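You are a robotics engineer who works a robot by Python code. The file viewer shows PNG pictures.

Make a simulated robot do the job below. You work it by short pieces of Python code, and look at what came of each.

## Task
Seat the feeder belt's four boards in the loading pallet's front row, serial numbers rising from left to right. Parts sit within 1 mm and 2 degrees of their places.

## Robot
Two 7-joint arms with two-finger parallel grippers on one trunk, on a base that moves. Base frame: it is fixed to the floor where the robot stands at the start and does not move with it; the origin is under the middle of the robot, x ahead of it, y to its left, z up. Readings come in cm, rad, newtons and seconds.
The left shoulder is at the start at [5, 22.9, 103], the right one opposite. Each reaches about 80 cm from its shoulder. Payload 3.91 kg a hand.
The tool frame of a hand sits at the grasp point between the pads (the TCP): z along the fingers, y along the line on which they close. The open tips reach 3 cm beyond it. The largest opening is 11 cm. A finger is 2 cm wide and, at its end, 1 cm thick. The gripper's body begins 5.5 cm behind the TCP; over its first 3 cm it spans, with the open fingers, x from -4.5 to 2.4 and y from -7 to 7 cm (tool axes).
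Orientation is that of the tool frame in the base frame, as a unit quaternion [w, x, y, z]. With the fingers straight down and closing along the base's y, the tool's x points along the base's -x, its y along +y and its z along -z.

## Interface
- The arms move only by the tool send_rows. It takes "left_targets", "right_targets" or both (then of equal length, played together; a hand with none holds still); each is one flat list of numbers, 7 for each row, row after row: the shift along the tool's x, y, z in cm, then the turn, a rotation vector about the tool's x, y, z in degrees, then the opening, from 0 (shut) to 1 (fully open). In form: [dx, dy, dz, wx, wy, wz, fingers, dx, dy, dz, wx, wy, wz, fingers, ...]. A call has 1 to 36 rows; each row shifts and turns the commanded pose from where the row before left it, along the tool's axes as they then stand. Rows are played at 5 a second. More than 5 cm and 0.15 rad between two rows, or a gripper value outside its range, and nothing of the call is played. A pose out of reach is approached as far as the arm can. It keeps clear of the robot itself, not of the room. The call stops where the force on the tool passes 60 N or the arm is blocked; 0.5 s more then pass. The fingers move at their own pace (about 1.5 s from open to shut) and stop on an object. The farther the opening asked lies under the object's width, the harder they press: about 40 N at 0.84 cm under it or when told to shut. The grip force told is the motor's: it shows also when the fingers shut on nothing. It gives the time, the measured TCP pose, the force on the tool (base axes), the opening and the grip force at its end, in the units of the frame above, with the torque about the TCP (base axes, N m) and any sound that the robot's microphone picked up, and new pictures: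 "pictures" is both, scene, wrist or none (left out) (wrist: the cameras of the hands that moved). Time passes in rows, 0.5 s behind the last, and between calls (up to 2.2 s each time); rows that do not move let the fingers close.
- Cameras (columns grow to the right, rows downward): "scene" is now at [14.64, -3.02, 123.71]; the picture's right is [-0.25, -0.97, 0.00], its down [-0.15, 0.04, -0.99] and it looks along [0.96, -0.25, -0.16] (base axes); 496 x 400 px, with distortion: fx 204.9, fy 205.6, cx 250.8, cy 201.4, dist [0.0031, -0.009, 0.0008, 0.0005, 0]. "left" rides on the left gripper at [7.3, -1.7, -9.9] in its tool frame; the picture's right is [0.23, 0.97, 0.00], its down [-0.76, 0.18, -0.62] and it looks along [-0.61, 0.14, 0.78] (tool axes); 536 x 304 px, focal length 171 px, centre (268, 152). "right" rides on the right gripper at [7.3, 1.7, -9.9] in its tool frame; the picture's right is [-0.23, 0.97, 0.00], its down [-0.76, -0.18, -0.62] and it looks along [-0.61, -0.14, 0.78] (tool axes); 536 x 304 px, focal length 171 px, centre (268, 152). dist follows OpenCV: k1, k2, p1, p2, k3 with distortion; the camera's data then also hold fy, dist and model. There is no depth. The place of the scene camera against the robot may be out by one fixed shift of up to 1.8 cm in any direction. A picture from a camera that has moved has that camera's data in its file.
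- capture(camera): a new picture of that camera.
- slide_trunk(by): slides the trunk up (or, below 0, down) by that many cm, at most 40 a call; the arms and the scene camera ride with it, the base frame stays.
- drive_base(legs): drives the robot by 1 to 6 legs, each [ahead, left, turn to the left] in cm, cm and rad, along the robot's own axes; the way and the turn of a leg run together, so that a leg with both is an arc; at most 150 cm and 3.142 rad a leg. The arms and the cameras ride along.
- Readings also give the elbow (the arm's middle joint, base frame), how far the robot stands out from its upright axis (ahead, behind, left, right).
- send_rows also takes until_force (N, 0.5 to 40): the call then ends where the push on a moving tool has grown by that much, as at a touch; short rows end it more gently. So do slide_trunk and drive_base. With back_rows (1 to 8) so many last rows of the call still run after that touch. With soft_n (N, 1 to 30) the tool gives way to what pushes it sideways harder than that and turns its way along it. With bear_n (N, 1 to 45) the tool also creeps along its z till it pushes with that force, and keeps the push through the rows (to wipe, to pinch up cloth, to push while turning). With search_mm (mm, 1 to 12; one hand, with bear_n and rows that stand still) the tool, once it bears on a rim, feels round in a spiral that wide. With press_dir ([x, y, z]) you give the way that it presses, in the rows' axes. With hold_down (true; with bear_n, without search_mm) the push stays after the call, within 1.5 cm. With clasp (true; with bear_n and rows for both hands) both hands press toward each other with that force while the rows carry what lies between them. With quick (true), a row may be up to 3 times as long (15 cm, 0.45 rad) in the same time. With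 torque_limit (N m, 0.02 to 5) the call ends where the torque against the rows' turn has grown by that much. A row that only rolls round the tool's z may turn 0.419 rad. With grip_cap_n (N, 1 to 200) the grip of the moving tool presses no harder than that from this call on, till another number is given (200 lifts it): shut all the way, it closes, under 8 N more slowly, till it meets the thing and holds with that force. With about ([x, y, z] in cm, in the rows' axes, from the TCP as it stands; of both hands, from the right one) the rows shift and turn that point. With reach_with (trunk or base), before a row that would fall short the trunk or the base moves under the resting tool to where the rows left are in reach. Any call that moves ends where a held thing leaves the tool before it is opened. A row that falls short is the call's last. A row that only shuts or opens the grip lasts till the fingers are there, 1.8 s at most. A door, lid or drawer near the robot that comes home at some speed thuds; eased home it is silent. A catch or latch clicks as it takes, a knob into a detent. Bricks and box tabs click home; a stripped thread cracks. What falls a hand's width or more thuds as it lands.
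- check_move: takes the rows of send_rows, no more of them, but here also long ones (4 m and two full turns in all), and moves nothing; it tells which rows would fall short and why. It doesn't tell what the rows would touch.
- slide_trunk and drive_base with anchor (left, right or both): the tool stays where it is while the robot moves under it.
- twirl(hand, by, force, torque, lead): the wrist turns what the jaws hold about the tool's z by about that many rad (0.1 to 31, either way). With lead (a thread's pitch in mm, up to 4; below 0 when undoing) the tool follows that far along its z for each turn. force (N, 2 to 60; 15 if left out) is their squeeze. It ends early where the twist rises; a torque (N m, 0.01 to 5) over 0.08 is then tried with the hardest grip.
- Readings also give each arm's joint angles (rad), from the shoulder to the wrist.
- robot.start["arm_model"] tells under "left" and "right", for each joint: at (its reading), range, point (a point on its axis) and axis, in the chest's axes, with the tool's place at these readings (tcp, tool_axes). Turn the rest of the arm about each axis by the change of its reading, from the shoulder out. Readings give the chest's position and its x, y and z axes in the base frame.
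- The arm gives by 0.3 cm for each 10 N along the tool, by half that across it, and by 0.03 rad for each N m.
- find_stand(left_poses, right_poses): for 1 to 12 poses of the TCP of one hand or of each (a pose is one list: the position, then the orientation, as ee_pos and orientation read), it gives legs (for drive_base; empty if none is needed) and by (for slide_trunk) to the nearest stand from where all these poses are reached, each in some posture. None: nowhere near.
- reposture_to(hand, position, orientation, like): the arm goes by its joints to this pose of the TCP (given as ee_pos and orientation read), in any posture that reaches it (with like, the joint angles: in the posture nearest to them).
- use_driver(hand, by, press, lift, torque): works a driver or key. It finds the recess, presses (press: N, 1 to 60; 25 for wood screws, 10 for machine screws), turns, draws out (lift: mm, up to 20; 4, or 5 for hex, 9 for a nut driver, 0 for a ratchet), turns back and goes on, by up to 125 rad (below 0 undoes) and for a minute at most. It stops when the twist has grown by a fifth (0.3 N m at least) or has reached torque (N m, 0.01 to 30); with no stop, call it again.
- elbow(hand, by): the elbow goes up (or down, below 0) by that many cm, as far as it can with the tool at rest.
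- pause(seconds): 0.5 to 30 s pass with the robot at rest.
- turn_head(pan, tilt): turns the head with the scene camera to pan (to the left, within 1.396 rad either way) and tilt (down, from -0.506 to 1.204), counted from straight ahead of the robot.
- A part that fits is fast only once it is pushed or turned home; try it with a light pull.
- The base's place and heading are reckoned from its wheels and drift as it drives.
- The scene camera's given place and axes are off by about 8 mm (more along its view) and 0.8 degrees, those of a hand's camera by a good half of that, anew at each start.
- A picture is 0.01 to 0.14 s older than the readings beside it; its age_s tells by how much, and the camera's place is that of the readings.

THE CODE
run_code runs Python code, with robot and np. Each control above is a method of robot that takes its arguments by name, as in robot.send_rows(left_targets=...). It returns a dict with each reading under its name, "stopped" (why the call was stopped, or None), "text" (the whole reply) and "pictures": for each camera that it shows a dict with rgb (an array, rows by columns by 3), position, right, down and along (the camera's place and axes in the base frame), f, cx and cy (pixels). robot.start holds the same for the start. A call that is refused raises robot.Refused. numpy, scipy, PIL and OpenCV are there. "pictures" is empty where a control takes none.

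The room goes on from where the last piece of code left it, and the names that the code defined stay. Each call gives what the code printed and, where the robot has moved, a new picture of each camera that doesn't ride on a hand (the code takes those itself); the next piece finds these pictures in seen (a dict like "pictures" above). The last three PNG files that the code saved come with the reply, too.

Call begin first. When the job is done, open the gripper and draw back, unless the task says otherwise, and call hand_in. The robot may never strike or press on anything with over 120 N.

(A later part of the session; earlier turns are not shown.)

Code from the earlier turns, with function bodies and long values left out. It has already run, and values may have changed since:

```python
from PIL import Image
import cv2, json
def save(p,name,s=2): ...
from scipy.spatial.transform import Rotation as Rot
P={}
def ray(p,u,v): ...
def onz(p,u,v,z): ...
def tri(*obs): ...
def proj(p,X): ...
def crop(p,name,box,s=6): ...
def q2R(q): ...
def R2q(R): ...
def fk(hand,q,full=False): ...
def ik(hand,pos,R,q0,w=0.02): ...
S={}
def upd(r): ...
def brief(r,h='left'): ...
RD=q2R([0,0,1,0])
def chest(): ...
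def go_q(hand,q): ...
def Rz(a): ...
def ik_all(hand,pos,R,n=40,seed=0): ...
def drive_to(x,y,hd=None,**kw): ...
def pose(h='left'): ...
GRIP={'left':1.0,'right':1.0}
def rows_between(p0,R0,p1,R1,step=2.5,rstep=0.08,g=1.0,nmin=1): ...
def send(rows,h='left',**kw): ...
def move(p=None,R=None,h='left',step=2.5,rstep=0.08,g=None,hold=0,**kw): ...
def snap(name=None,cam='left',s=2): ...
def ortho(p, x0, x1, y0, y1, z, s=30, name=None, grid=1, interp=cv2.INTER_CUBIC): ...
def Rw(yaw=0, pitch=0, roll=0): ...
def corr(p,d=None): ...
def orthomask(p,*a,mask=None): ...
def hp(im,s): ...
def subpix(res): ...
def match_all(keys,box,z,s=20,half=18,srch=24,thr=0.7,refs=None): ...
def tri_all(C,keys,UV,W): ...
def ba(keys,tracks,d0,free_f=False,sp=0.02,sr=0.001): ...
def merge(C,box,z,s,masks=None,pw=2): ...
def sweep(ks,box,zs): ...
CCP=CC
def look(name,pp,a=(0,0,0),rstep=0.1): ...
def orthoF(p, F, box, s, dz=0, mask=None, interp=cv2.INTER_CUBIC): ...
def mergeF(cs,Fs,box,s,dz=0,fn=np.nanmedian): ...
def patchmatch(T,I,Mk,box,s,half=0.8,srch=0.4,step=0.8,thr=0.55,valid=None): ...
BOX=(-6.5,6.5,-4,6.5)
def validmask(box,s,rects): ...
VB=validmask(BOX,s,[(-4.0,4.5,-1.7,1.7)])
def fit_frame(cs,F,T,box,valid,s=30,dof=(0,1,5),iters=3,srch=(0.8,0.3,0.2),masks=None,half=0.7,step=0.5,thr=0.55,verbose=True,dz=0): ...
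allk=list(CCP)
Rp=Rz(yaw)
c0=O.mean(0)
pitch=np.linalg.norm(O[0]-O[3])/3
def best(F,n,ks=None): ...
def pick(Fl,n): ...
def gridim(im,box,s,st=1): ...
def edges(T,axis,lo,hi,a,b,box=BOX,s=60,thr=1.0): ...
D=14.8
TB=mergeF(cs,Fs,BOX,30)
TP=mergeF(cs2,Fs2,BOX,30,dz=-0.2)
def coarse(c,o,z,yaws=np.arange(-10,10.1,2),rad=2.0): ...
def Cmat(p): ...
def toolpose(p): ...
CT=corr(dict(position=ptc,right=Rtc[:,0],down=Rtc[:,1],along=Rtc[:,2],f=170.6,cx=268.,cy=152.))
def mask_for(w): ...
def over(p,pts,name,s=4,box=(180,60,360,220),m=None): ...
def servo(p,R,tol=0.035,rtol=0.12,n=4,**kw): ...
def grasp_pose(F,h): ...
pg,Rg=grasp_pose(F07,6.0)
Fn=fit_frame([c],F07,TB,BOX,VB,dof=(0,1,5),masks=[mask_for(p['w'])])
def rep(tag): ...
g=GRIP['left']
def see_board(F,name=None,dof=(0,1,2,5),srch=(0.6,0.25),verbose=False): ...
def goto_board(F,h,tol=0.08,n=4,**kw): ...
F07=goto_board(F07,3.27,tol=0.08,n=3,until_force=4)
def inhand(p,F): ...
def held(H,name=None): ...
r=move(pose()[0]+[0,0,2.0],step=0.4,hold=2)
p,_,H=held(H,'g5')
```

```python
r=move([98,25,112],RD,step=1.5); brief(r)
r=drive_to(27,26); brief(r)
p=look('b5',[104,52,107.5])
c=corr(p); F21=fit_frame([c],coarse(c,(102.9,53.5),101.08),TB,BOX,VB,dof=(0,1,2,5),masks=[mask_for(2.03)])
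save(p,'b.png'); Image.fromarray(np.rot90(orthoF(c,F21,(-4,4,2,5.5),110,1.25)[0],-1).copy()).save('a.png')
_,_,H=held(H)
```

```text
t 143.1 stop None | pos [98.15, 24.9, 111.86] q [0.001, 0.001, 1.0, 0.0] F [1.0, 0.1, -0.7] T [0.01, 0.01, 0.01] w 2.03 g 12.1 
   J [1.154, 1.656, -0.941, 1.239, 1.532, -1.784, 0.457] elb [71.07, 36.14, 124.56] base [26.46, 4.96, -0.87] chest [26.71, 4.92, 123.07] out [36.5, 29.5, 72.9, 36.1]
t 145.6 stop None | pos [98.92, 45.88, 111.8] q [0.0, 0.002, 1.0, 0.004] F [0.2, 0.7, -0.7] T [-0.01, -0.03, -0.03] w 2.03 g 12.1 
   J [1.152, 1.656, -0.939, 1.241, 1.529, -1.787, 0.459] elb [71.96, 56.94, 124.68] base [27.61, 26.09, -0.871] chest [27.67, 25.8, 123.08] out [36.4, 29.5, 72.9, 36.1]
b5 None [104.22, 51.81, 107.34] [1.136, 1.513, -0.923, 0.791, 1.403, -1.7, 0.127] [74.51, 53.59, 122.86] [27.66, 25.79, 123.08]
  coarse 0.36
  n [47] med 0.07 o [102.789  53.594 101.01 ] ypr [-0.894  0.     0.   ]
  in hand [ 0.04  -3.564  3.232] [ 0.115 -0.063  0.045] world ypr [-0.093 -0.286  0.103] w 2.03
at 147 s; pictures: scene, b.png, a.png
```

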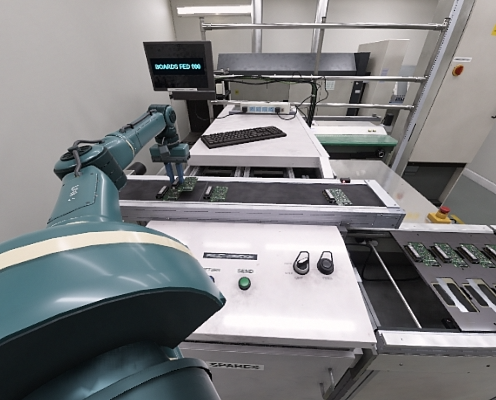

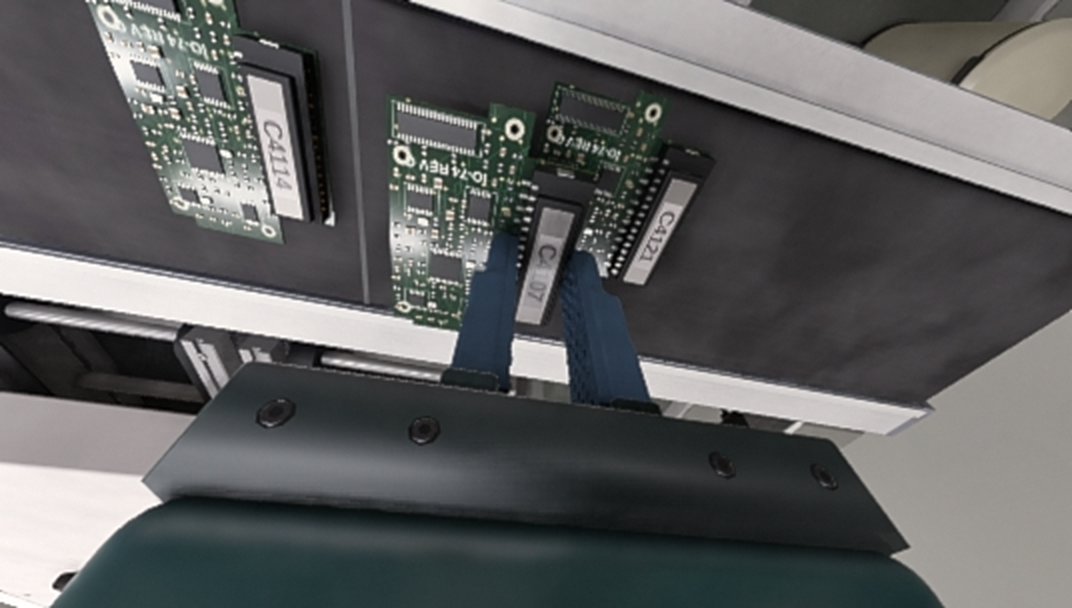

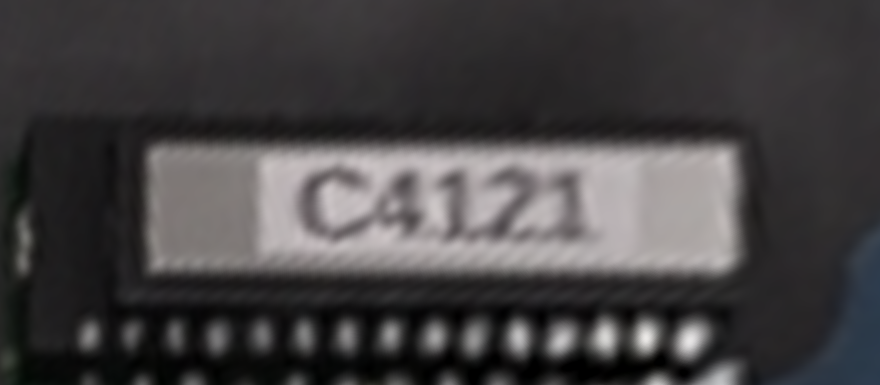

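```python
def carry():
    bx,by,bh=S['robot x, y, heading']; p0=pose()[0]
    if p0[2]<111: move([p0[0],p0[1],112],step=1.5)
    return move([bx+56,by+8,113],RD,step=2)
r=carry(); brief(r)
r=drive_to(20,-32); brief(r)
r=move([78,-32,100],RD,step=2); brief(r)
r=move([77,-29,94],RD,step=1.5,hold=2); brief(r)
p,Fb,H=held(H,'h1')
ortho(corr(p),66,98,-62,-24,84.9,28,'a.png',2);
```

```text
t 151.3 stop None | pos [83.7, 34.06, 113.17] q [0.0, -0.003, 1.0, -0.003] F [-0.4, 0.0, -0.4] T [0.01, -0.01, 0.04] w 2.03 g 11.9 
   J [1.154, 1.787, -0.909, 1.986, 1.758, -1.763, 1.126] elb [68.99, 59.68, 126.0] base [27.61, 26.1, -0.871] chest [27.64, 25.89, 122.87] out [35.7, 29.5, 59.4, 36.1]
t 155.7 stop None | pos [75.67, -24.54, 113.28] q [-0.001, 0.0, 1.0, -0.003] F [0.1, -0.1, -1.3] T [0.01, 0.02, 0.0] w 2.03 g 12.2 
   J [1.154, 1.785, -0.908, 1.983, 1.759, -1.763, 1.124] elb [61.28, 1.04, 126.06] base [19.2, -32.41, -0.879] chest [19.47, -32.31, 122.78] out [35.7, 29.5, 59.4, 36.1]
t 157.8 stop None | pos [77.99, -32.12, 100.14] q [-0.001, -0.001, 1.0, -0.003] F [0.2, 0.3, 0.3] T [0.0, -0.04, 0.0] w 2.03 g 11.8 
   J [0.965, 1.517, -1.065, 1.878, 1.515, -1.484, 1.232] elb [66.36, -4.67, 121.71] base [19.2, -32.44, -0.879] chest [19.61, -32.5, 122.85] out [42.9, 29.5, 59.5, 36.1]
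t 159.3 stop None | pos [77.15, -28.93, 93.86] q [-0.001, 0.0, 1.0, 0.002] F [-0.6, 0.0, -1.0] T [0.01, -0.01, 0.04] w 2.03 g 12.2 
   J [0.834, 1.581, -1.164, 1.897, 1.468, -1.262, 1.211] elb [65.47, -3.07, 122.47] base [19.2, -32.44, -0.879] chest [19.62, -32.53, 122.85] out [40.0, 29.5, 59.5, 36.1]
  in hand [ 0.028 -3.563  3.237] [ 0.09  -0.244 -0.351] world ypr [ 0.206 -0.106 -0.034] w 2.03
at 159 s; pictures: scene, h1.png, a.png
```

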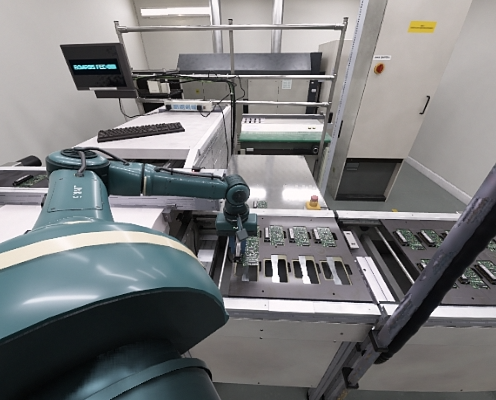

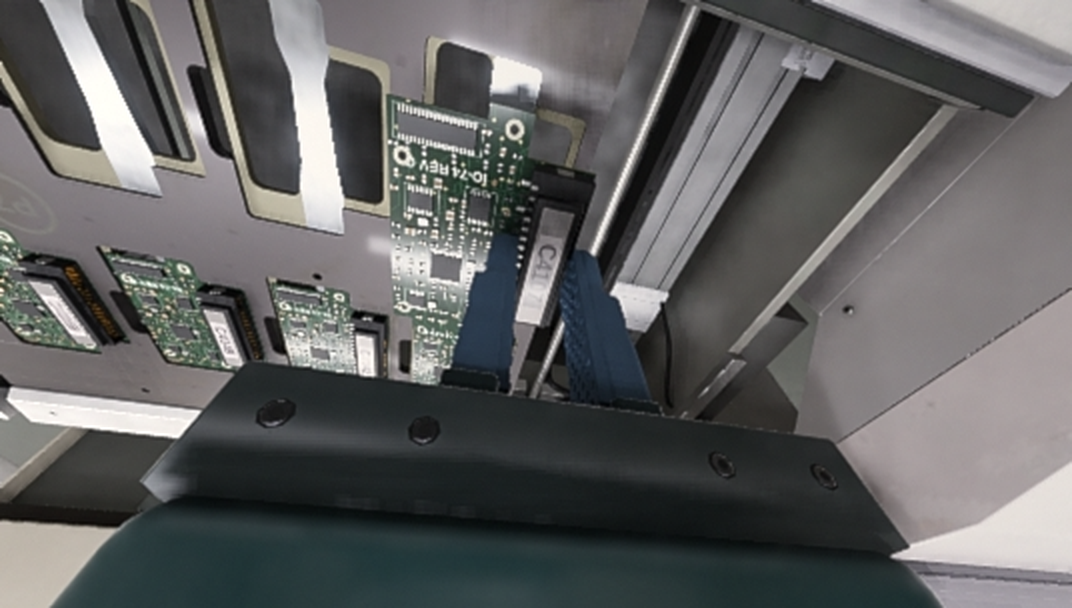

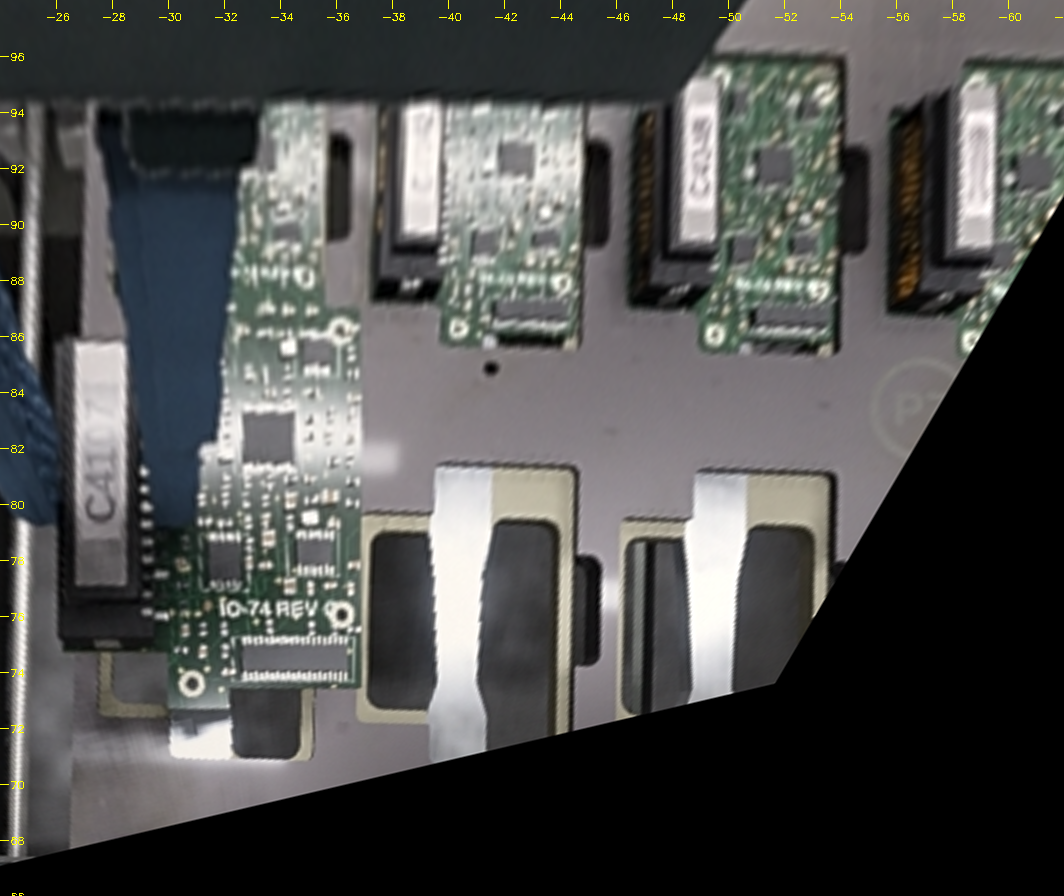

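```python
PITCH=pitch
def slot(j,front=True): return np.array([-D if front else 0,PITCH*(1.5-j),0])
def slotF(Fp,j,front=True): return Fp[0]+Fp[1]@slot(j,front),Fp[1]
VP=validmask(BOX,30,[(-5.5,5.6,-3.0,2.5),(-4,3.8,2,5.1),(-1.9,2.4,-3.8,-2)])
VB2=validmask(BOX,30,[(-4.3,4.7,-2.1,1.6)])
def prep(T,valid,h=12,step=12,emin=0.004):
    Th=hp(T,30); gy,gx=np.gradient(Th); L=[]
    for v in range(h,Th.shape[0]-h,step):
        for u in range(h,Th.shape[1]-h,step):
            if not valid[v,u]: continue
            sl=(slice(v-h,v+h+1),slice(u-h,u+h+1)); t=Th[sl]-Th[sl].mean(); J=np.stack([gx[sl].ravel(),gy[sl].ravel()],1); J=J-J.mean(0)
            t=t.ravel(); J=J-np.outer(t,t@J)/(t@t)
            G=J.T@J
            if np.sqrt(np.trace(G)/t.size)<emin: continue
            L.append((v,u,sl,t,J,G))
    return L
LB=prep(TB,VB2); LP=prep(TP,VP,emin=0.007); print(len(LB),len(LP))
def board_mask(m,H):
    m=m.copy()
    for (x0,x1,y0,y1,z1) in ((-5.3,5.35,-2.75,2.25,0.2),(-3.75,3.6,2,4.85,1.4)):
        pts=np.array([[x,y,z] for x in(x0,x1) for y in(y0,y1) for z in(-0.25,z1)])@H[1].T+H[0]
        cv2.fillConvexPoly(m,cv2.convexHull(np.round(proj(CT,pts)).astype(np.int32)),0)
    return m
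def lk_fit(cs,ms,F,items,dof=(0,1,2,5),iters=6,rho=0.6,verbose=True):
    for it in range(iters):
        rowsA=[];rowsb=[];cnt=[]
        for c,m in zip(cs,ms):
          for off,L,dz in items:
            Fi=(F[0]+F[1]@off,F[1]); im,mk=orthoF(c,Fi,BOX,30,dz,mask=m); n=0
            if mk.any():
              I=hp(im,30); mk=cv2.erode(mk,np.ones((7,7),np.uint8))
              for v,u,sl,t,J,G in L:
                if mk[sl].min()==0: continue
                i=I[sl].ravel(); i=i-i.mean(); r_=(i@t)/np.sqrt((i@i)*(t@t)+1e-12)
                if r_<(0.3 if it<2 else rho): continue
                i=i*(t@t)/(i@t); ev,V=np.linalg.eigh(G)
                Xl=off+np.array([BOX[1]-(v+.5)/30,BOX[3]-(u+.5)/30,dz]); X=F[0]+F[1]@Xl
                d=F[1].T@(X-c['position']); Pm=np.array([[1,0,-d[0]/d[2]],[0,1,-d[1]/d[2]]])
                Jp=Pm@np.c_[np.eye(3),np.cross(np.eye(3),Xl).T]   # plane shift per pose change
                dist=np.linalg.norm(d); wres=(14/dist)*(abs(d[2])/dist)
                for k in (0,1):
                    if ev[k]<0.15*ev[1]: continue
                    sh=(V[:,k]@(J.T@(t-i)))/ev[k]     # px shift (u,v) along V
                    nv=np.array([-V[1,k],-V[0,k]])      # (x,y) direction
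                    w=np.sqrt(ev[k]/ev.sum())*r_**2*wres
                    rowsA.append(w*(nv@Jp)); rowsb.append(w*np.clip(sh,-4,4)/30)
                n+=1
            cnt.append(n)
        A=np.array(rowsA)[:,list(dof)]; b=np.array(rowsb); w=np.ones(len(b))
        for k in range(6):
            x=np.linalg.lstsq(A*w[:,None],b*w,rcond=None)[0]; e=A@x-b; w=1/np.sqrt(1+(e/0.012)**2)
        d=np.zeros(6); d[list(dof)]=x; F=(F[0]+F[1]@d[:3],F[1]@Rot.from_rotvec(d[3:]).as_matrix())
        if it>=2 and np.abs(x).max()<0.002: break
    if verbose: print('  lk',it,cnt,'res %.3f'%np.median(np.abs(e)),F[0],Rot.from_matrix(F[1]).as_euler('ZYX',degrees=True))
    return F
def items(filled=(),skip=(),back=True,pockets=True):
    L=[]
    if back: L+=[(slot(j,False),LB,0) for j in range(4)]
    if pockets: L+=[(slot(j),LP,-0.2) for j in range(4) if j not in filled and j not in skip]
    return L
def pallet_coarse(c,m,F0,j=1,rad=2.5):
    Fj=slotF(F0,j,False)
    F=coarse(c,Fj[0][:2],Fj[0][2],np.degrees(Rot.from_matrix(F0[1]).as_rotvec()[2])+np.arange(-3,3.1,1),rad)
    F=fit_frame([c],F,TB,BOX,VB,dof=(0,1,5),masks=[m],srch=(0.4,0.2))
    return F[0]-F[1]@slot(j,False),F[1]
c=corr(p); m=board_mask(mask_for(p['w']),H)
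Fp=pallet_coarse(c,m,(c0,Rp),1)
Fp=lk_fit([c],[m],Fp,items(),iters=10)
for kw,dof in (({},(0,1,2,5)),({},range(6)),({'back':False},(0,1,2,5)),({'back':False},(0,1,5)),({'pockets':False},(0,1,2,5)),({'pockets':False},(0,1,5))):
    F=lk_fit([c],[m],Fp,items(**kw),dof=dof); print(kw,slotF(F,0)[0])
```

```text
198 380
  coarse 0.11
Traceback (most recent call last):
  File "code32", line 68, in <module>
    Fp=pallet_coarse(c,m,(c0,Rp),1)
  File "code32", line 65, in pallet_coarse
    F=fit_frame([c],F,TB,BOX,VB,dof=(0,1,5),masks=[m],srch=(0.4,0.2))
  File "code21", line 52, in fit_frame
    so=least_squares(f,np.zeros(len(dof)),loss='soft_l1',f_scale=0.3); so=least_squares(f,so.x,loss='cauchy',f_scale=0.25); F=mk(so.x)
  File "code21", line 51, in f
    o,R=mk(x); return np.concatenate([(proj(c,A@R.T+o)-uv).ravel() for c,A,uv in obs])
                      ~~~~~~~~~~~~~~^^^^^^^^^^^^^^^^^^^^^^^^^^^^^^^^^^^^^^^^^^^^^^^^^^
ValueError: need at least one array to concatenate
at 159 s; pictures: none, as the robot has not moved
```

```python
PBOX=(-21.5,6,-18.5,19.5)
MOS=mergeF([CCP[k] for k in allk],[(c0,Rp)]*len(allk),PBOX,10,dz=-0.1); MOSh=np.clip(hp(cv2.GaussianBlur(MOS,(0,0),1),10),-.3,.3)
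def pallet_coarse(c,m,F0,rad=4,yaws=np.arange(-4,4.1,0.5)):
    bestv=None; box=(PBOX[0]-rad,PBOX[1]+rad,PBOX[2]-rad,PBOX[3]+rad)
    for yw in yaws:
        F=(F0[0],F0[1]@Rz(np.radians(yw))); im,mk=orthoF(c,F,box,10,-0.1,mask=m); I=np.clip(hp(cv2.GaussianBlur(im,(0,0),1),10),-.3,.3); I[cv2.erode(mk,np.ones((7,7),np.uint8))==0]=0
        sp=subpix(cv2.matchTemplate(I,MOSh,cv2.TM_CCOEFF_NORMED))
        if sp and (bestv is None or sp[2]>bestv[0]): bestv=(sp[2],(F[0]+F[1]@np.array([rad-sp[1]/10,rad-sp[0]/10,0]),F[1]),yw)
    print('  coarse',round(float(bestv[0]),2),bestv[1][0],bestv[2]); return bestv[1]
Fp=pallet_coarse(c,m,(c0,Rp))
Fp=lk_fit([c],[m],Fp,items(),iters=10)
for kw,dof in (({},(0,1,2,5)),({},range(6)),({'back':False},(0,1,2,5)),({'back':False},(0,1,5)),({'pockets':False},(0,1,2,5)),({'pockets':False},(0,1,5))):
    F=lk_fit([c],[m],Fp,items(**kw),dof=dof); print(kw,slotF(F,0)[0])
```

```text
coarse 0.37 [ 90.732 -46.728  84.952] -0.5
  lk 3 [1, 63, 87, 16, 51, 280, 189, 0] res 0.003 [ 90.683 -46.662  84.95 ] [-1.352  0.     0.   ]
  lk 2 [1, 63, 86, 17, 51, 280, 189, 0] res 0.003 [ 90.683 -46.662  84.95 ] [-1.351  0.     0.   ]
{} [ 76.213 -32.535  84.95 ]
  lk 2 [1, 66, 86, 15, 51, 280, 189, 0] res 0.003 [ 90.678 -46.654  84.963] [-1.347 -0.016  0.105]
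{} [ 76.206 -32.528  84.984]
  lk 2 [51, 280, 189, 0] res 0.005 [ 90.684 -46.657  84.952] [-1.34  0.    0.  ]
{'back': False} [ 76.211 -32.533  84.952]
  lk 2 [51, 280, 189, 0] res 0.005 [ 90.685 -46.658  84.95 ] [-1.34  0.    0.  ]
{'back': False} [ 76.211 -32.534  84.95 ]
  lk 5 [1, 63, 87, 12] res 0.002 [ 90.701 -46.692  84.923] [-1.453  0.     0.   ]
{'pockets': False} [ 76.256 -32.54   84.923]
  lk 3 [1, 63, 85, 15] res 0.002 [ 90.675 -46.672  84.95 ] [-1.43  0.    0.  ]
{'pockets': False} [ 76.224 -32.526  84.95 ]
at 159 s; pictures: none, as the robot has not moved
```

```python
FILLED=[]
def measure(j,name=None,verbose=True):
    global Fp,H
    p=snap(name); c=corr(p); t,Rt=toolpose(p); m0=mask_for(p['w'])
    Fb=lk_fit([c],[m0],(t+Rt@H[0],Rt@H[1]),[(np.zeros(3),LB,0)],dof=range(6),verbose=False)
    H=inhand(p,Fb); m=board_mask(m0,H)
    its=items(filled=FILLED)+[(slot(k)+SEAT.get(k,0),LB,0) for k in FILLED if k in SEAT]
    Fp=lk_fit([c],[m],Fp,its,iters=10,verbose=verbose)
    Fs=slotF(Fp,j); e=Fs[1].T@(Fb[0]-Fs[0]); a=Rot.from_matrix(Fs[1].T@Fb[1]).as_euler('ZYX',degrees=True)
    print(' board-seat',e,'ypr',a,'| H',H[0],Rot.from_matrix(RD@H[1]).as_euler('ZYX',degrees=True),'F',S['left_ft_force'])
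    return p,Fb,Fs,e,a
SEAT={}
def step_to(M,h,gain=1.0,rot=True,step=0.4,**kw):
    p,Fb,Fs,e,a=M; t,Rt=toolpose(p)
    R1=Fs[1]@RD@Rz(np.radians(Rot.from_matrix(RD@H[1]).as_euler('ZYX',degrees=True)[0])) if rot else Rt
    t1=Fs[0]+[0,0,h]-R1@H[0]
    t1=t+(t1-t)*gain
    r=send(rows_between(t,Rt,t1,R1,step,0.03,GRIP['left'])+[[0]*6+[GRIP['left']]],**kw)
    if r['stopped']: print('STOPPED',r['stopped'])
    return r
M=measure(0)
step_to(M,2.5,step=0.8); M=measure(0)
step_to(M,0.8,until_force=4); M=measure(0,'h2')
crop(M[0],'a.png',(170,20,370,180),6)
```

```text
lk 2 [1, 63, 85, 15, 49, 281, 189, 0] res 0.003 [ 90.683 -46.661  84.951] [-1.352  0.     0.   ]
 board-seat [0.756 0.106 5.763] ypr [1.526 0.178 0.614] | H [ 0.044 -3.561  3.206] [0.055 0.039 0.298] F [-0.6, 0.0, -1.0]
  lk 4 [0, 0, 26, 0, 2, 338, 151, 0] res 0.004 [ 90.865 -46.732  84.747] [-1.428  0.     0.   ]
 board-seat [0.016 0.006 2.345] ypr [-0.243 -0.194  0.284] | H [ 0.04  -3.562  3.217] [0.065 0.001 0.171] F [-0.2, 0.1, -0.5]
  lk 4 [0, 0, 24, 0, 0, 325, 80, 0] res 0.004 [ 90.742 -46.824  84.887] [-1.435  0.     0.   ]
 board-seat [-0.007  0.001  0.85 ] ypr [-0.214 -0.19   0.204] | H [ 0.039 -3.562  3.22 ] [ 0.073 -0.017  0.122] F [0.2, 0.8, -0.2]
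at 162 s; pictures: scene, h2.png, a.png
```

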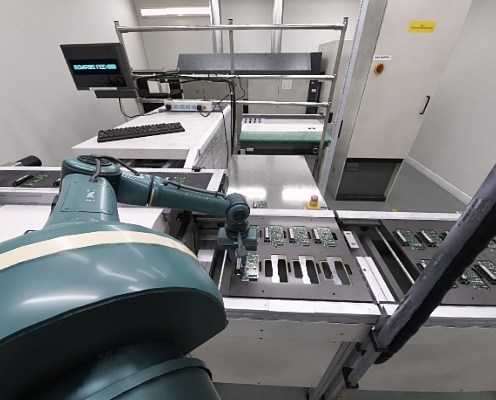

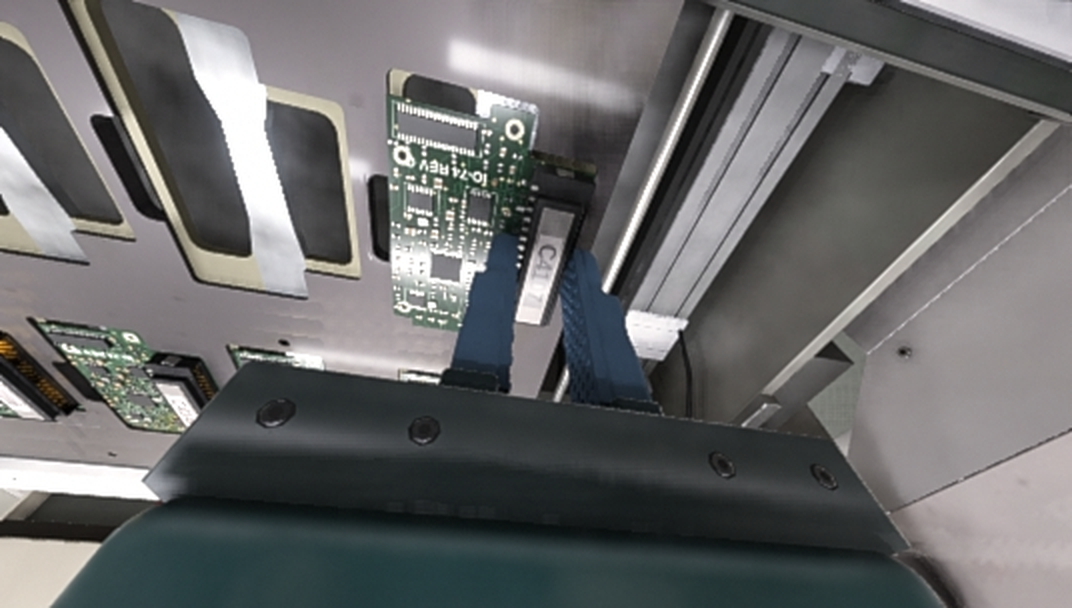

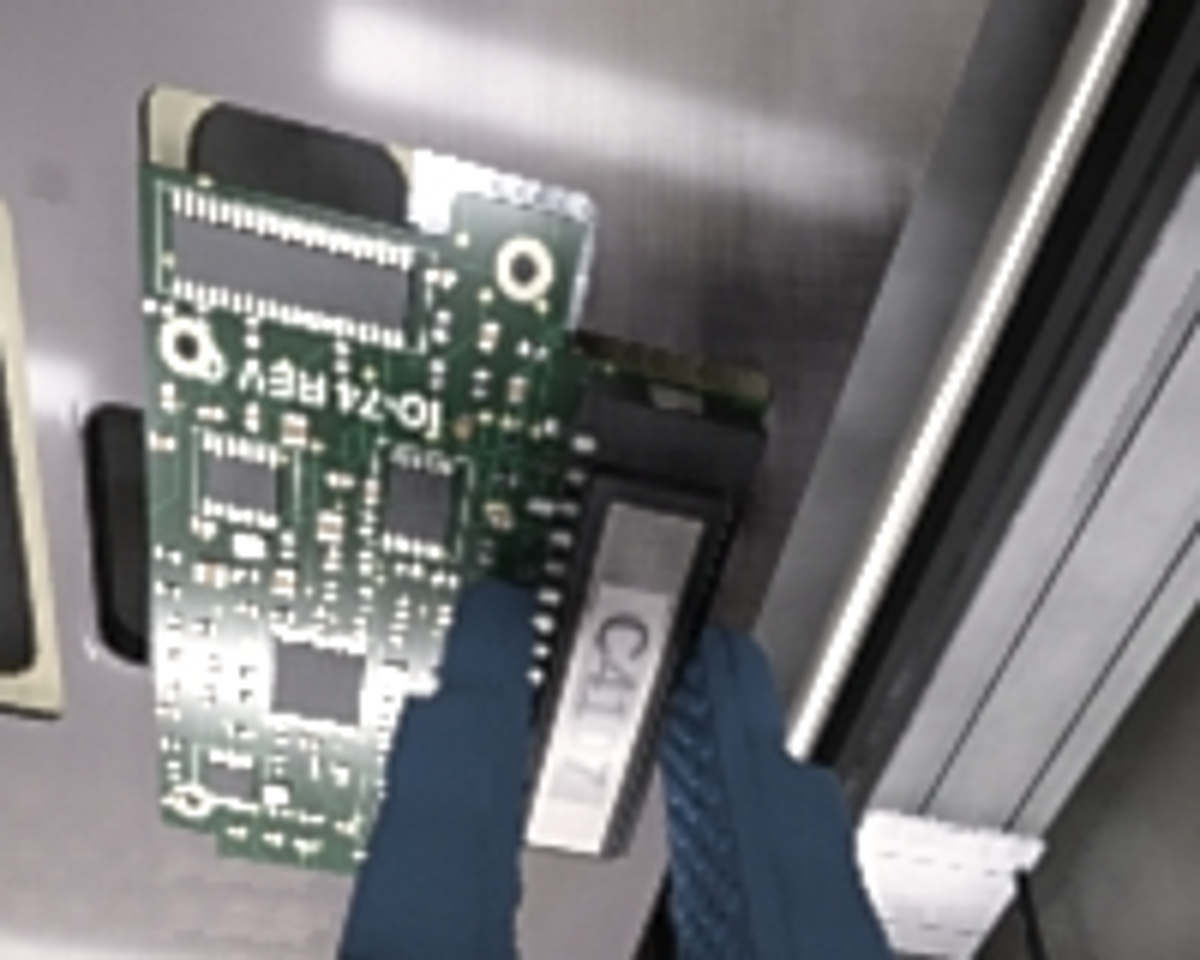

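```python
step_to(M,0.15,step=0.12,until_force=3); M=measure(0,'h3')
crop(M[0],'a.png',(170,20,370,180),6)
def show(M,name,box=(-6.5,6.5,-13,6.5),s=55):
    Image.fromarray(gridim(orthoF(corr(M[0]),M[2],box,s)[0],box,s)).save(name)
show(M,'b.png')
```

```text
lk 4 [0, 0, 28, 0, 10, 315, 59, 0] res 0.005 [ 90.749 -46.554  85.039] [-1.408  0.     0.   ]
 board-seat [-0.022 -0.008  0.101] ypr [ 0.251 -0.007  0.031] | H [ 0.043 -3.563  3.211] [0.037 0.085 0.091] F [0.6, 0.2, 0.9]
at 164 s; pictures: scene, h3.png, a.png, b.png
```

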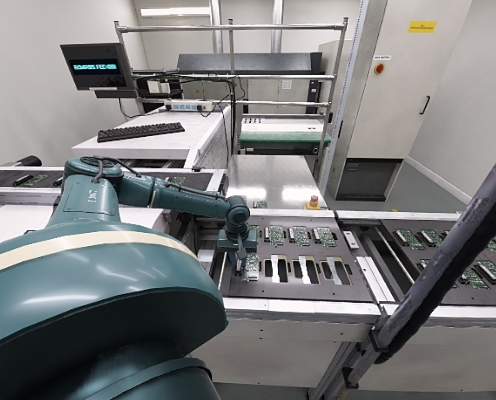

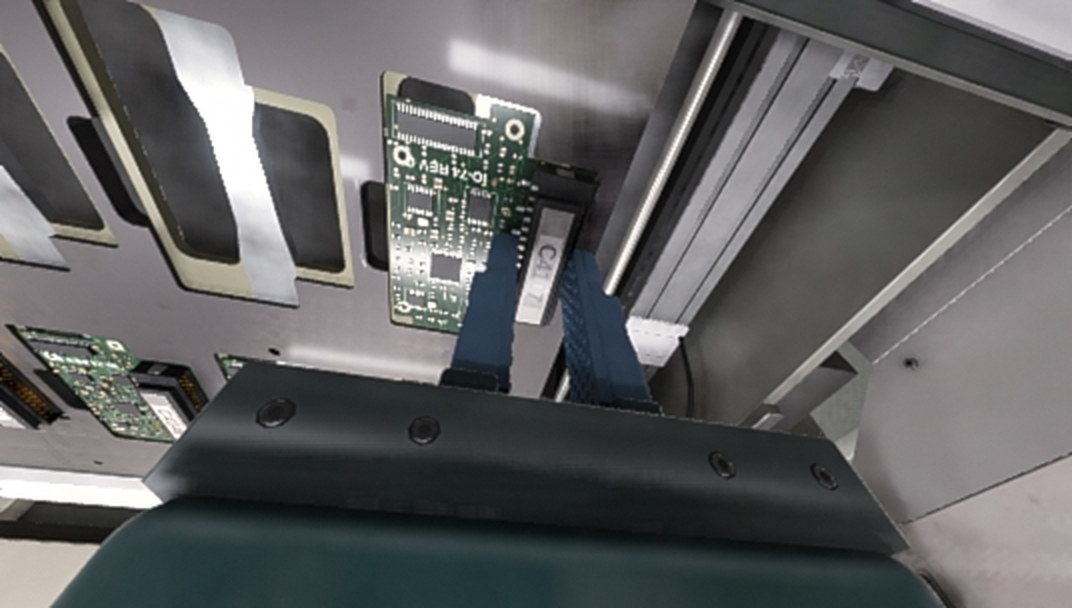

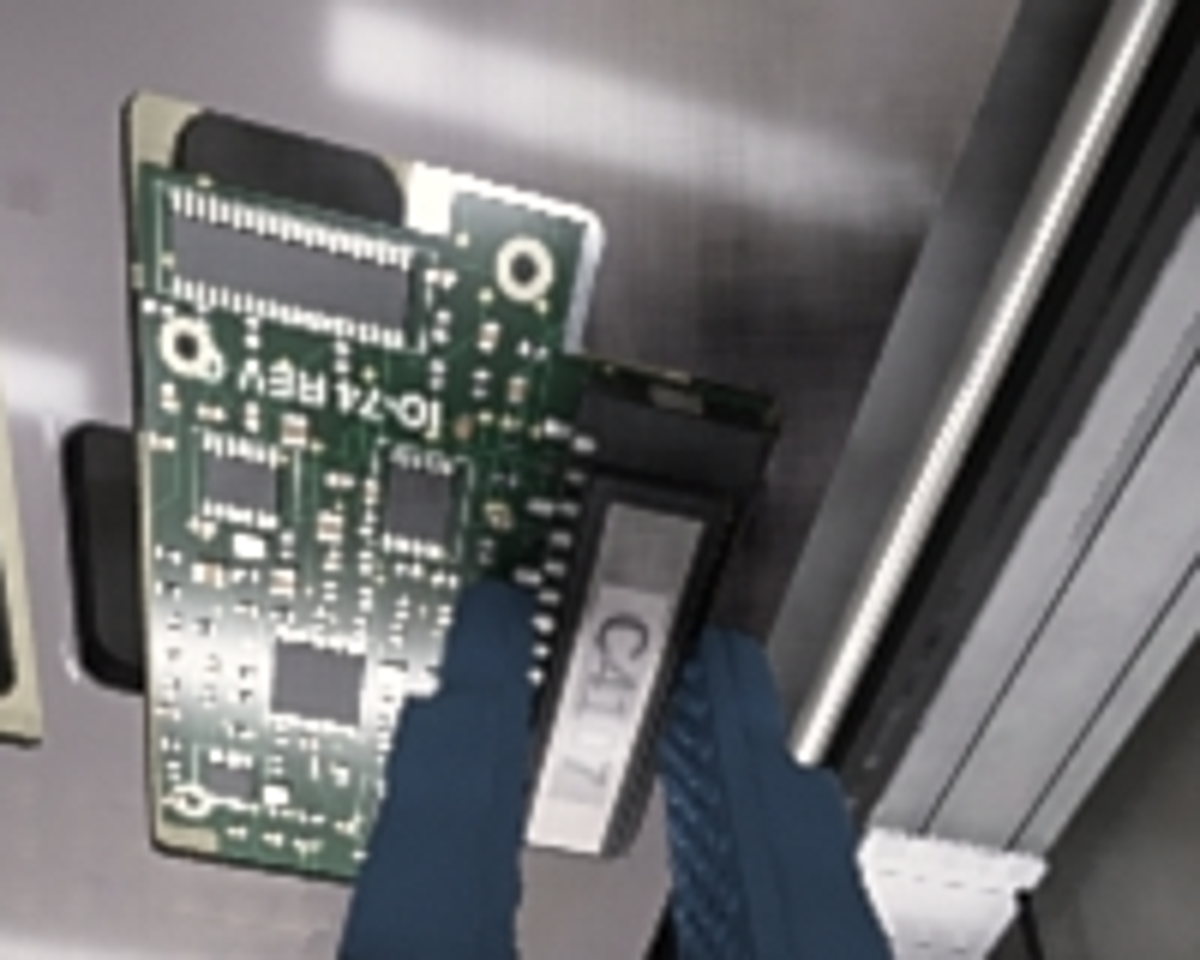

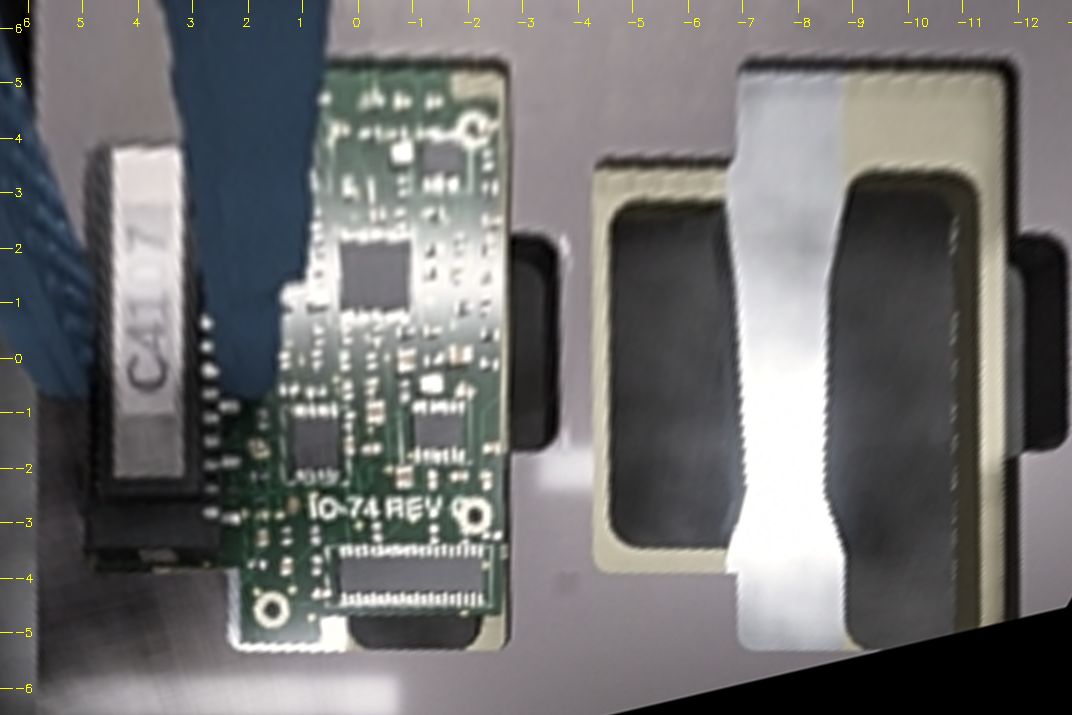

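```python
def touch(n=12,d=0.04,f=2.5):
    r=send([[0,0,d,0,0,0,GRIP['left']]]*n,until_force=f); print(r['stopped'],r['left_ee_pos'],r['left_ft_force'])
    r=upd(robot.pause(seconds=0.6)); print('mean F',r['left_mean force'],r['left_torque'])
touch(); M=measure(0,'h4')
```

```text
stopped in row 7 (left hand): the force on the tool changed by as much as was asked; the commanded pose now lies on the row's line, as far along as the tool got [76.51, -28.83, 88.13] [0.2, 0.6, 0.9]
mean F [0.23, 0.05, 0.37] [0.02, -0.02, 0.01]
  lk 3 [0, 0, 24, 0, 10, 318, 55, 0] res 0.005 [ 90.764 -46.674  84.946] [-1.412  0.     0.   ]
 board-seat [-0.072  0.141  0.099] ypr [0.285 0.227 0.027] | H [ 0.045 -3.562  3.208] [0.048 0.102 0.055] F [-0.8, 0.3, -0.5]
at 166 s; pictures: scene, h4.png
```

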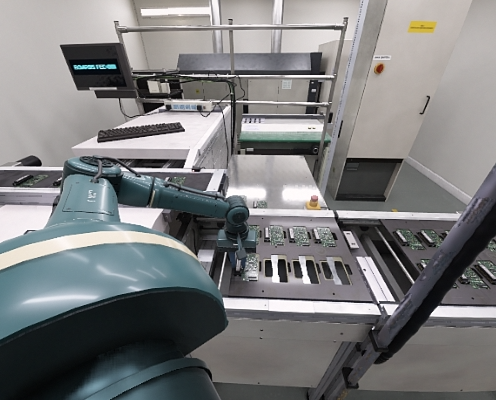

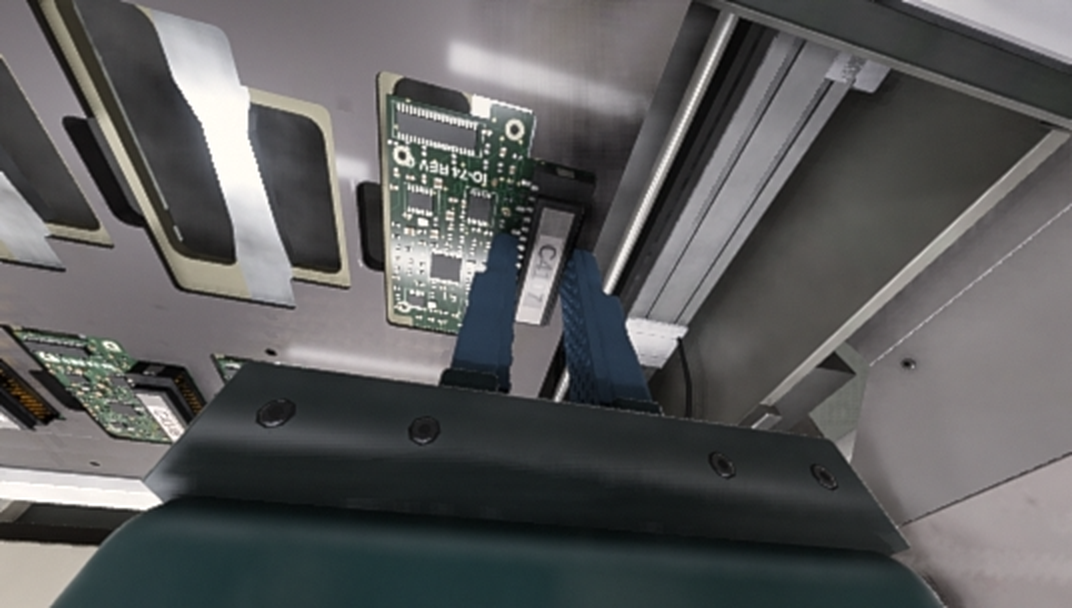

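```python
def nudge(M,dz=0,gain=1.0,yaw=True):
    p,Fb,Fs,e,a=M; t,Rt=toolpose(p)
    dyaw=-np.radians(a[0]) if (yaw and abs(a[0])>0.3) else 0
    R1=Rz(dyaw)@Rt; b1=Fb[0]+Fs[1]@np.array([-e[0]*gain,-e[1]*gain,dz]); t1=b1-R1@H[0]
    return send(rows_between(t,Rt,t1,R1,0.1,0.01,GRIP['left'],nmin=2)+[[0]*6+[GRIP['left']]]*2)
for i in range(4):
    nudge(M); M=measure(0,verbose=False)
    if np.abs(M[3][:2]).max()<0.03: break
for i in range(3):
    r=nudge(M,dz=-0.08,gain=0.5); M=measure(0,verbose=False); print(r.get('left_mean force'))
    if r['left_mean force'][2]>2: break
```

```text
board-seat [0.034 0.056 0.111] ypr [0.3   0.165 0.102] | H [ 0.044 -3.562  3.209] [0.046 0.091 0.075] F [0.2, 0.1, -0.4]
 board-seat [-0.072 -0.078  0.077] ypr [-0.252  0.319  0.003] | H [ 0.045 -3.562  3.209] [0.055 0.097 0.107] F [0.9, 0.5, -0.6]
 board-seat [0.025 0.024 0.111] ypr [-0.207  0.246  0.108] | H [ 0.045 -3.562  3.206] [0.046 0.105 0.099] F [0.5, 0.2, 0.2]
 board-seat [ 0.034 -0.059  0.086] ypr [-0.229  0.26   0.039] | H [ 0.044 -3.562  3.209] [0.041 0.108 0.107] F [-1.3, 0.5, 2.4]
[-0.45, 1.26, 2.35]
at 171 s; pictures: scene
```

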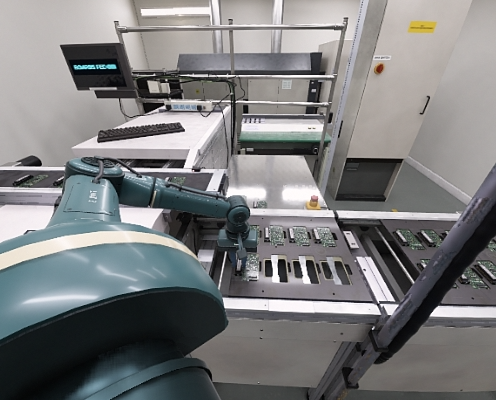

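```python
def eff(M,z0=0.0):
    # slide the board estimate along the camera ray to the seat's plane
    p,Fb,Fs,e,a=M; d=Fs[1].T@(Fb[0]-corr(p)['position']); return e-d/d[2]*(e[2]-z0)
def trim(M,dxy,dz=0):
    p,Fb,Fs,e,a=M; t,Rt=toolpose(p)
    r=send(rows_between(t,Rt,t+Fs[1]@np.array([dxy[0],dxy[1],dz]),Rt,0.1,0.01,GRIP['left'],nmin=2)+[[0]*6+[GRIP['left']]]*2); return r
for i in range(5):
    e=eff(M,0.04); print('eff',e)
    if np.abs(e[:2]).max()<0.025: break
    r=trim(M,-0.7*e[:2]); M=measure(0,verbose=False); print(r['left_mean force'])
```

```text
eff [ 0.06  -0.065  0.04 ]
 board-seat [-0.055 -0.018  0.082] ypr [-0.207  0.072 -0.132] | H [ 0.043 -3.563  3.212] [0.057 0.061 0.09 ] F [0.6, 0.4, 3.0]
[0.27, -0.95, 2.61]
eff [-0.031 -0.024  0.04 ]
 board-seat [-0.059 -0.005  0.079] ypr [-0.199  0.062 -0.115] | H [ 0.042 -3.564  3.213] [0.061 0.052 0.1  ] F [-0.5, -0.7, 2.8]
[-0.07, -1.06, 2.12]
eff [-0.037 -0.01   0.04 ]
 board-seat [-0.066 -0.001  0.076] ypr [-0.199  0.113 -0.069] | H [ 0.045 -3.562  3.209] [0.039 0.106 0.056] F [0.4, 0.5, 3.2]
[0.62, -0.18, 2.48]
eff [-0.046 -0.006  0.04 ]
 board-seat [-0.036  0.008  0.077] ypr [-0.208  0.127 -0.04 ] | H [ 0.045 -3.562  3.209] [0.041 0.11  0.077] F [-2.2, 0.1, 2.9]
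[-1.38, -0.28, 2.7]
eff [-0.015  0.003  0.04 ]
at 174 s; pictures: scene
```

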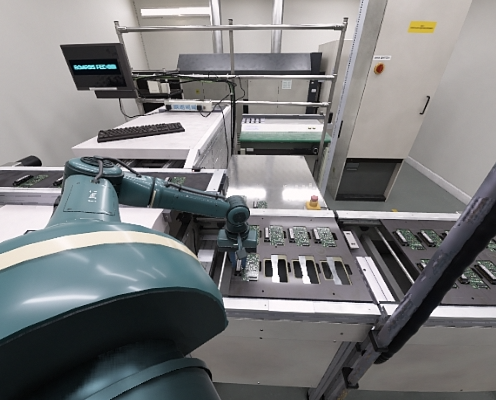

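```python
P['rel0']=M[0]
def release(j):
    GRIP['left']=3.6/11
    r=send([[0]*6+[GRIP['left']]]*4); print('w',r['left_width'],r.get('left_mean force'))
    M=measure(j,'r%d'%j,verbose=False)
    r=move(pose()[0]+[0,0,4],step=0.5,hold=1); brief(r)
    return M
Mr=release(0)
def relocate(p,Fp,filled):
    c=corr(p); m=mask_for(p['w'])
    F=pallet_coarse(c,m,Fp,rad=1.0,yaws=[0]); F=(np.array([F[0][0],F[0][1],Fp[0][2]]),F[1])
    return lk_fit([c],[m],F,items(filled=filled),iters=10,dof=(0,1,2,5),verbose=False)
def verify(js,filled,views,tag):
    res={j:[] for j in js}
    for i,(pp,a) in enumerate(views):
        r=move(Fp[0]+Fp[1]@np.array(pp),Fp[1]@Rw(*a),rstep=0.1,hold=2); p=snap(); P[tag+str(i)]=p; c=corr(p); m=mask_for(p['w'])
        F=lk_fit([c],[m],Fp,items(filled=filled),iters=12,verbose=False); F=lk_fit([c],[m],F,items(filled=filled),dof=range(6),verbose=True); p['Fp']=F
        for j in js:
            Fs=slotF(F,j)
            try:
                Fb=lk_fit([c],[m],Fs,[(np.zeros(3),LB,0)],dof=(0,1,5),iters=10,verbose=False); Fz=lk_fit([c],[m],Fb,[(np.zeros(3),LB,0)],dof=range(6),verbose=False)
                e=Fs[1].T@(Fb[0]-Fs[0]); yw=np.degrees(Rot.from_matrix(Fs[1].T@Fb[1]).as_rotvec()[2])
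                print('    slot',j,'err',e[:2],'yaw %.2f'%yw,'| free',Fs[1].T@(Fz[0]-Fs[0]),Rot.from_matrix(Fs[1].T@Fz[1]).as_euler('ZYX',degrees=True)); res[j].append([e[0],e[1],yw])
            except Exception as ex: print('    slot',j,'not seen')
    return res
y0=slot(0)[1]
res=verify([0],[0],[([-14.8,y0-4,10],(0,0,0)),([-12,y0-3,10],(-45,0,0)),([-12,y0-4,10],(50,0,0))],'v0')
p=P['v00']; Image.fromarray(gridim(orthoF(corr(p),slotF(p['Fp'],0),(-6.5,21,-14,6.5),40)[0],(-6.5,21,-14,6.5),40)).save('a.png')
```

```text
w 3.59 [-0.35, 0.19, 0.62]
 board-seat [-0.001  0.009  0.089] ypr [-0.367 -0.922 -0.367] | H [ 0.112 -3.574  3.118] [-0.062 -1.086 -0.295] F [-0.4, 0.1, 0.7]
t 177.6 stop None | pos [76.5, -29.03, 92.02] q [-0.001, 0.015, 1.0, -0.001] F [0.4, 0.2, 0.6] T [-0.03, -0.03, 0.02] w 3.59 g 0.0 
   J [0.784, 1.571, -1.169, 1.902, 1.44, -1.206, 1.203] elb [65.38, -3.42, 122.05] base [19.2, -32.44, -0.879] chest [19.61, -32.52, 122.85] out [39.5, 29.5, 59.5, 36.1]
  lk 2 [72, 0, 71, 72, 307, 342, 220] res 0.003 [ 90.85  -46.56   84.966] [-1.304 -0.044  0.035]
    slot 0 err [0.021 0.015] yaw -0.14 | free [0.012 0.006 0.031] [-0.113  0.048  0.165]
  lk 3 [35, 119, 0, 0, 253, 315, 203] res 0.005 [ 90.769 -46.739  84.974] [-1.473 -0.222 -0.001]
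    slot 0 err [0.023 0.   ] yaw -0.16 | free [0.024 0.002 0.037] [-0.204  0.785 -0.541]
  lk 2 [70, 167, 114, 0, 286, 0, 0] res 0.003 [ 90.938 -46.717  84.968] [-1.387  0.03  -0.066]
    slot 0 err [0.006 0.001] yaw -0.25 | free [ 0.007  0.012 -0.021] [-0.173  0.177 -0.098]
at 185 s; pictures: scene, r0.png, a.png
```

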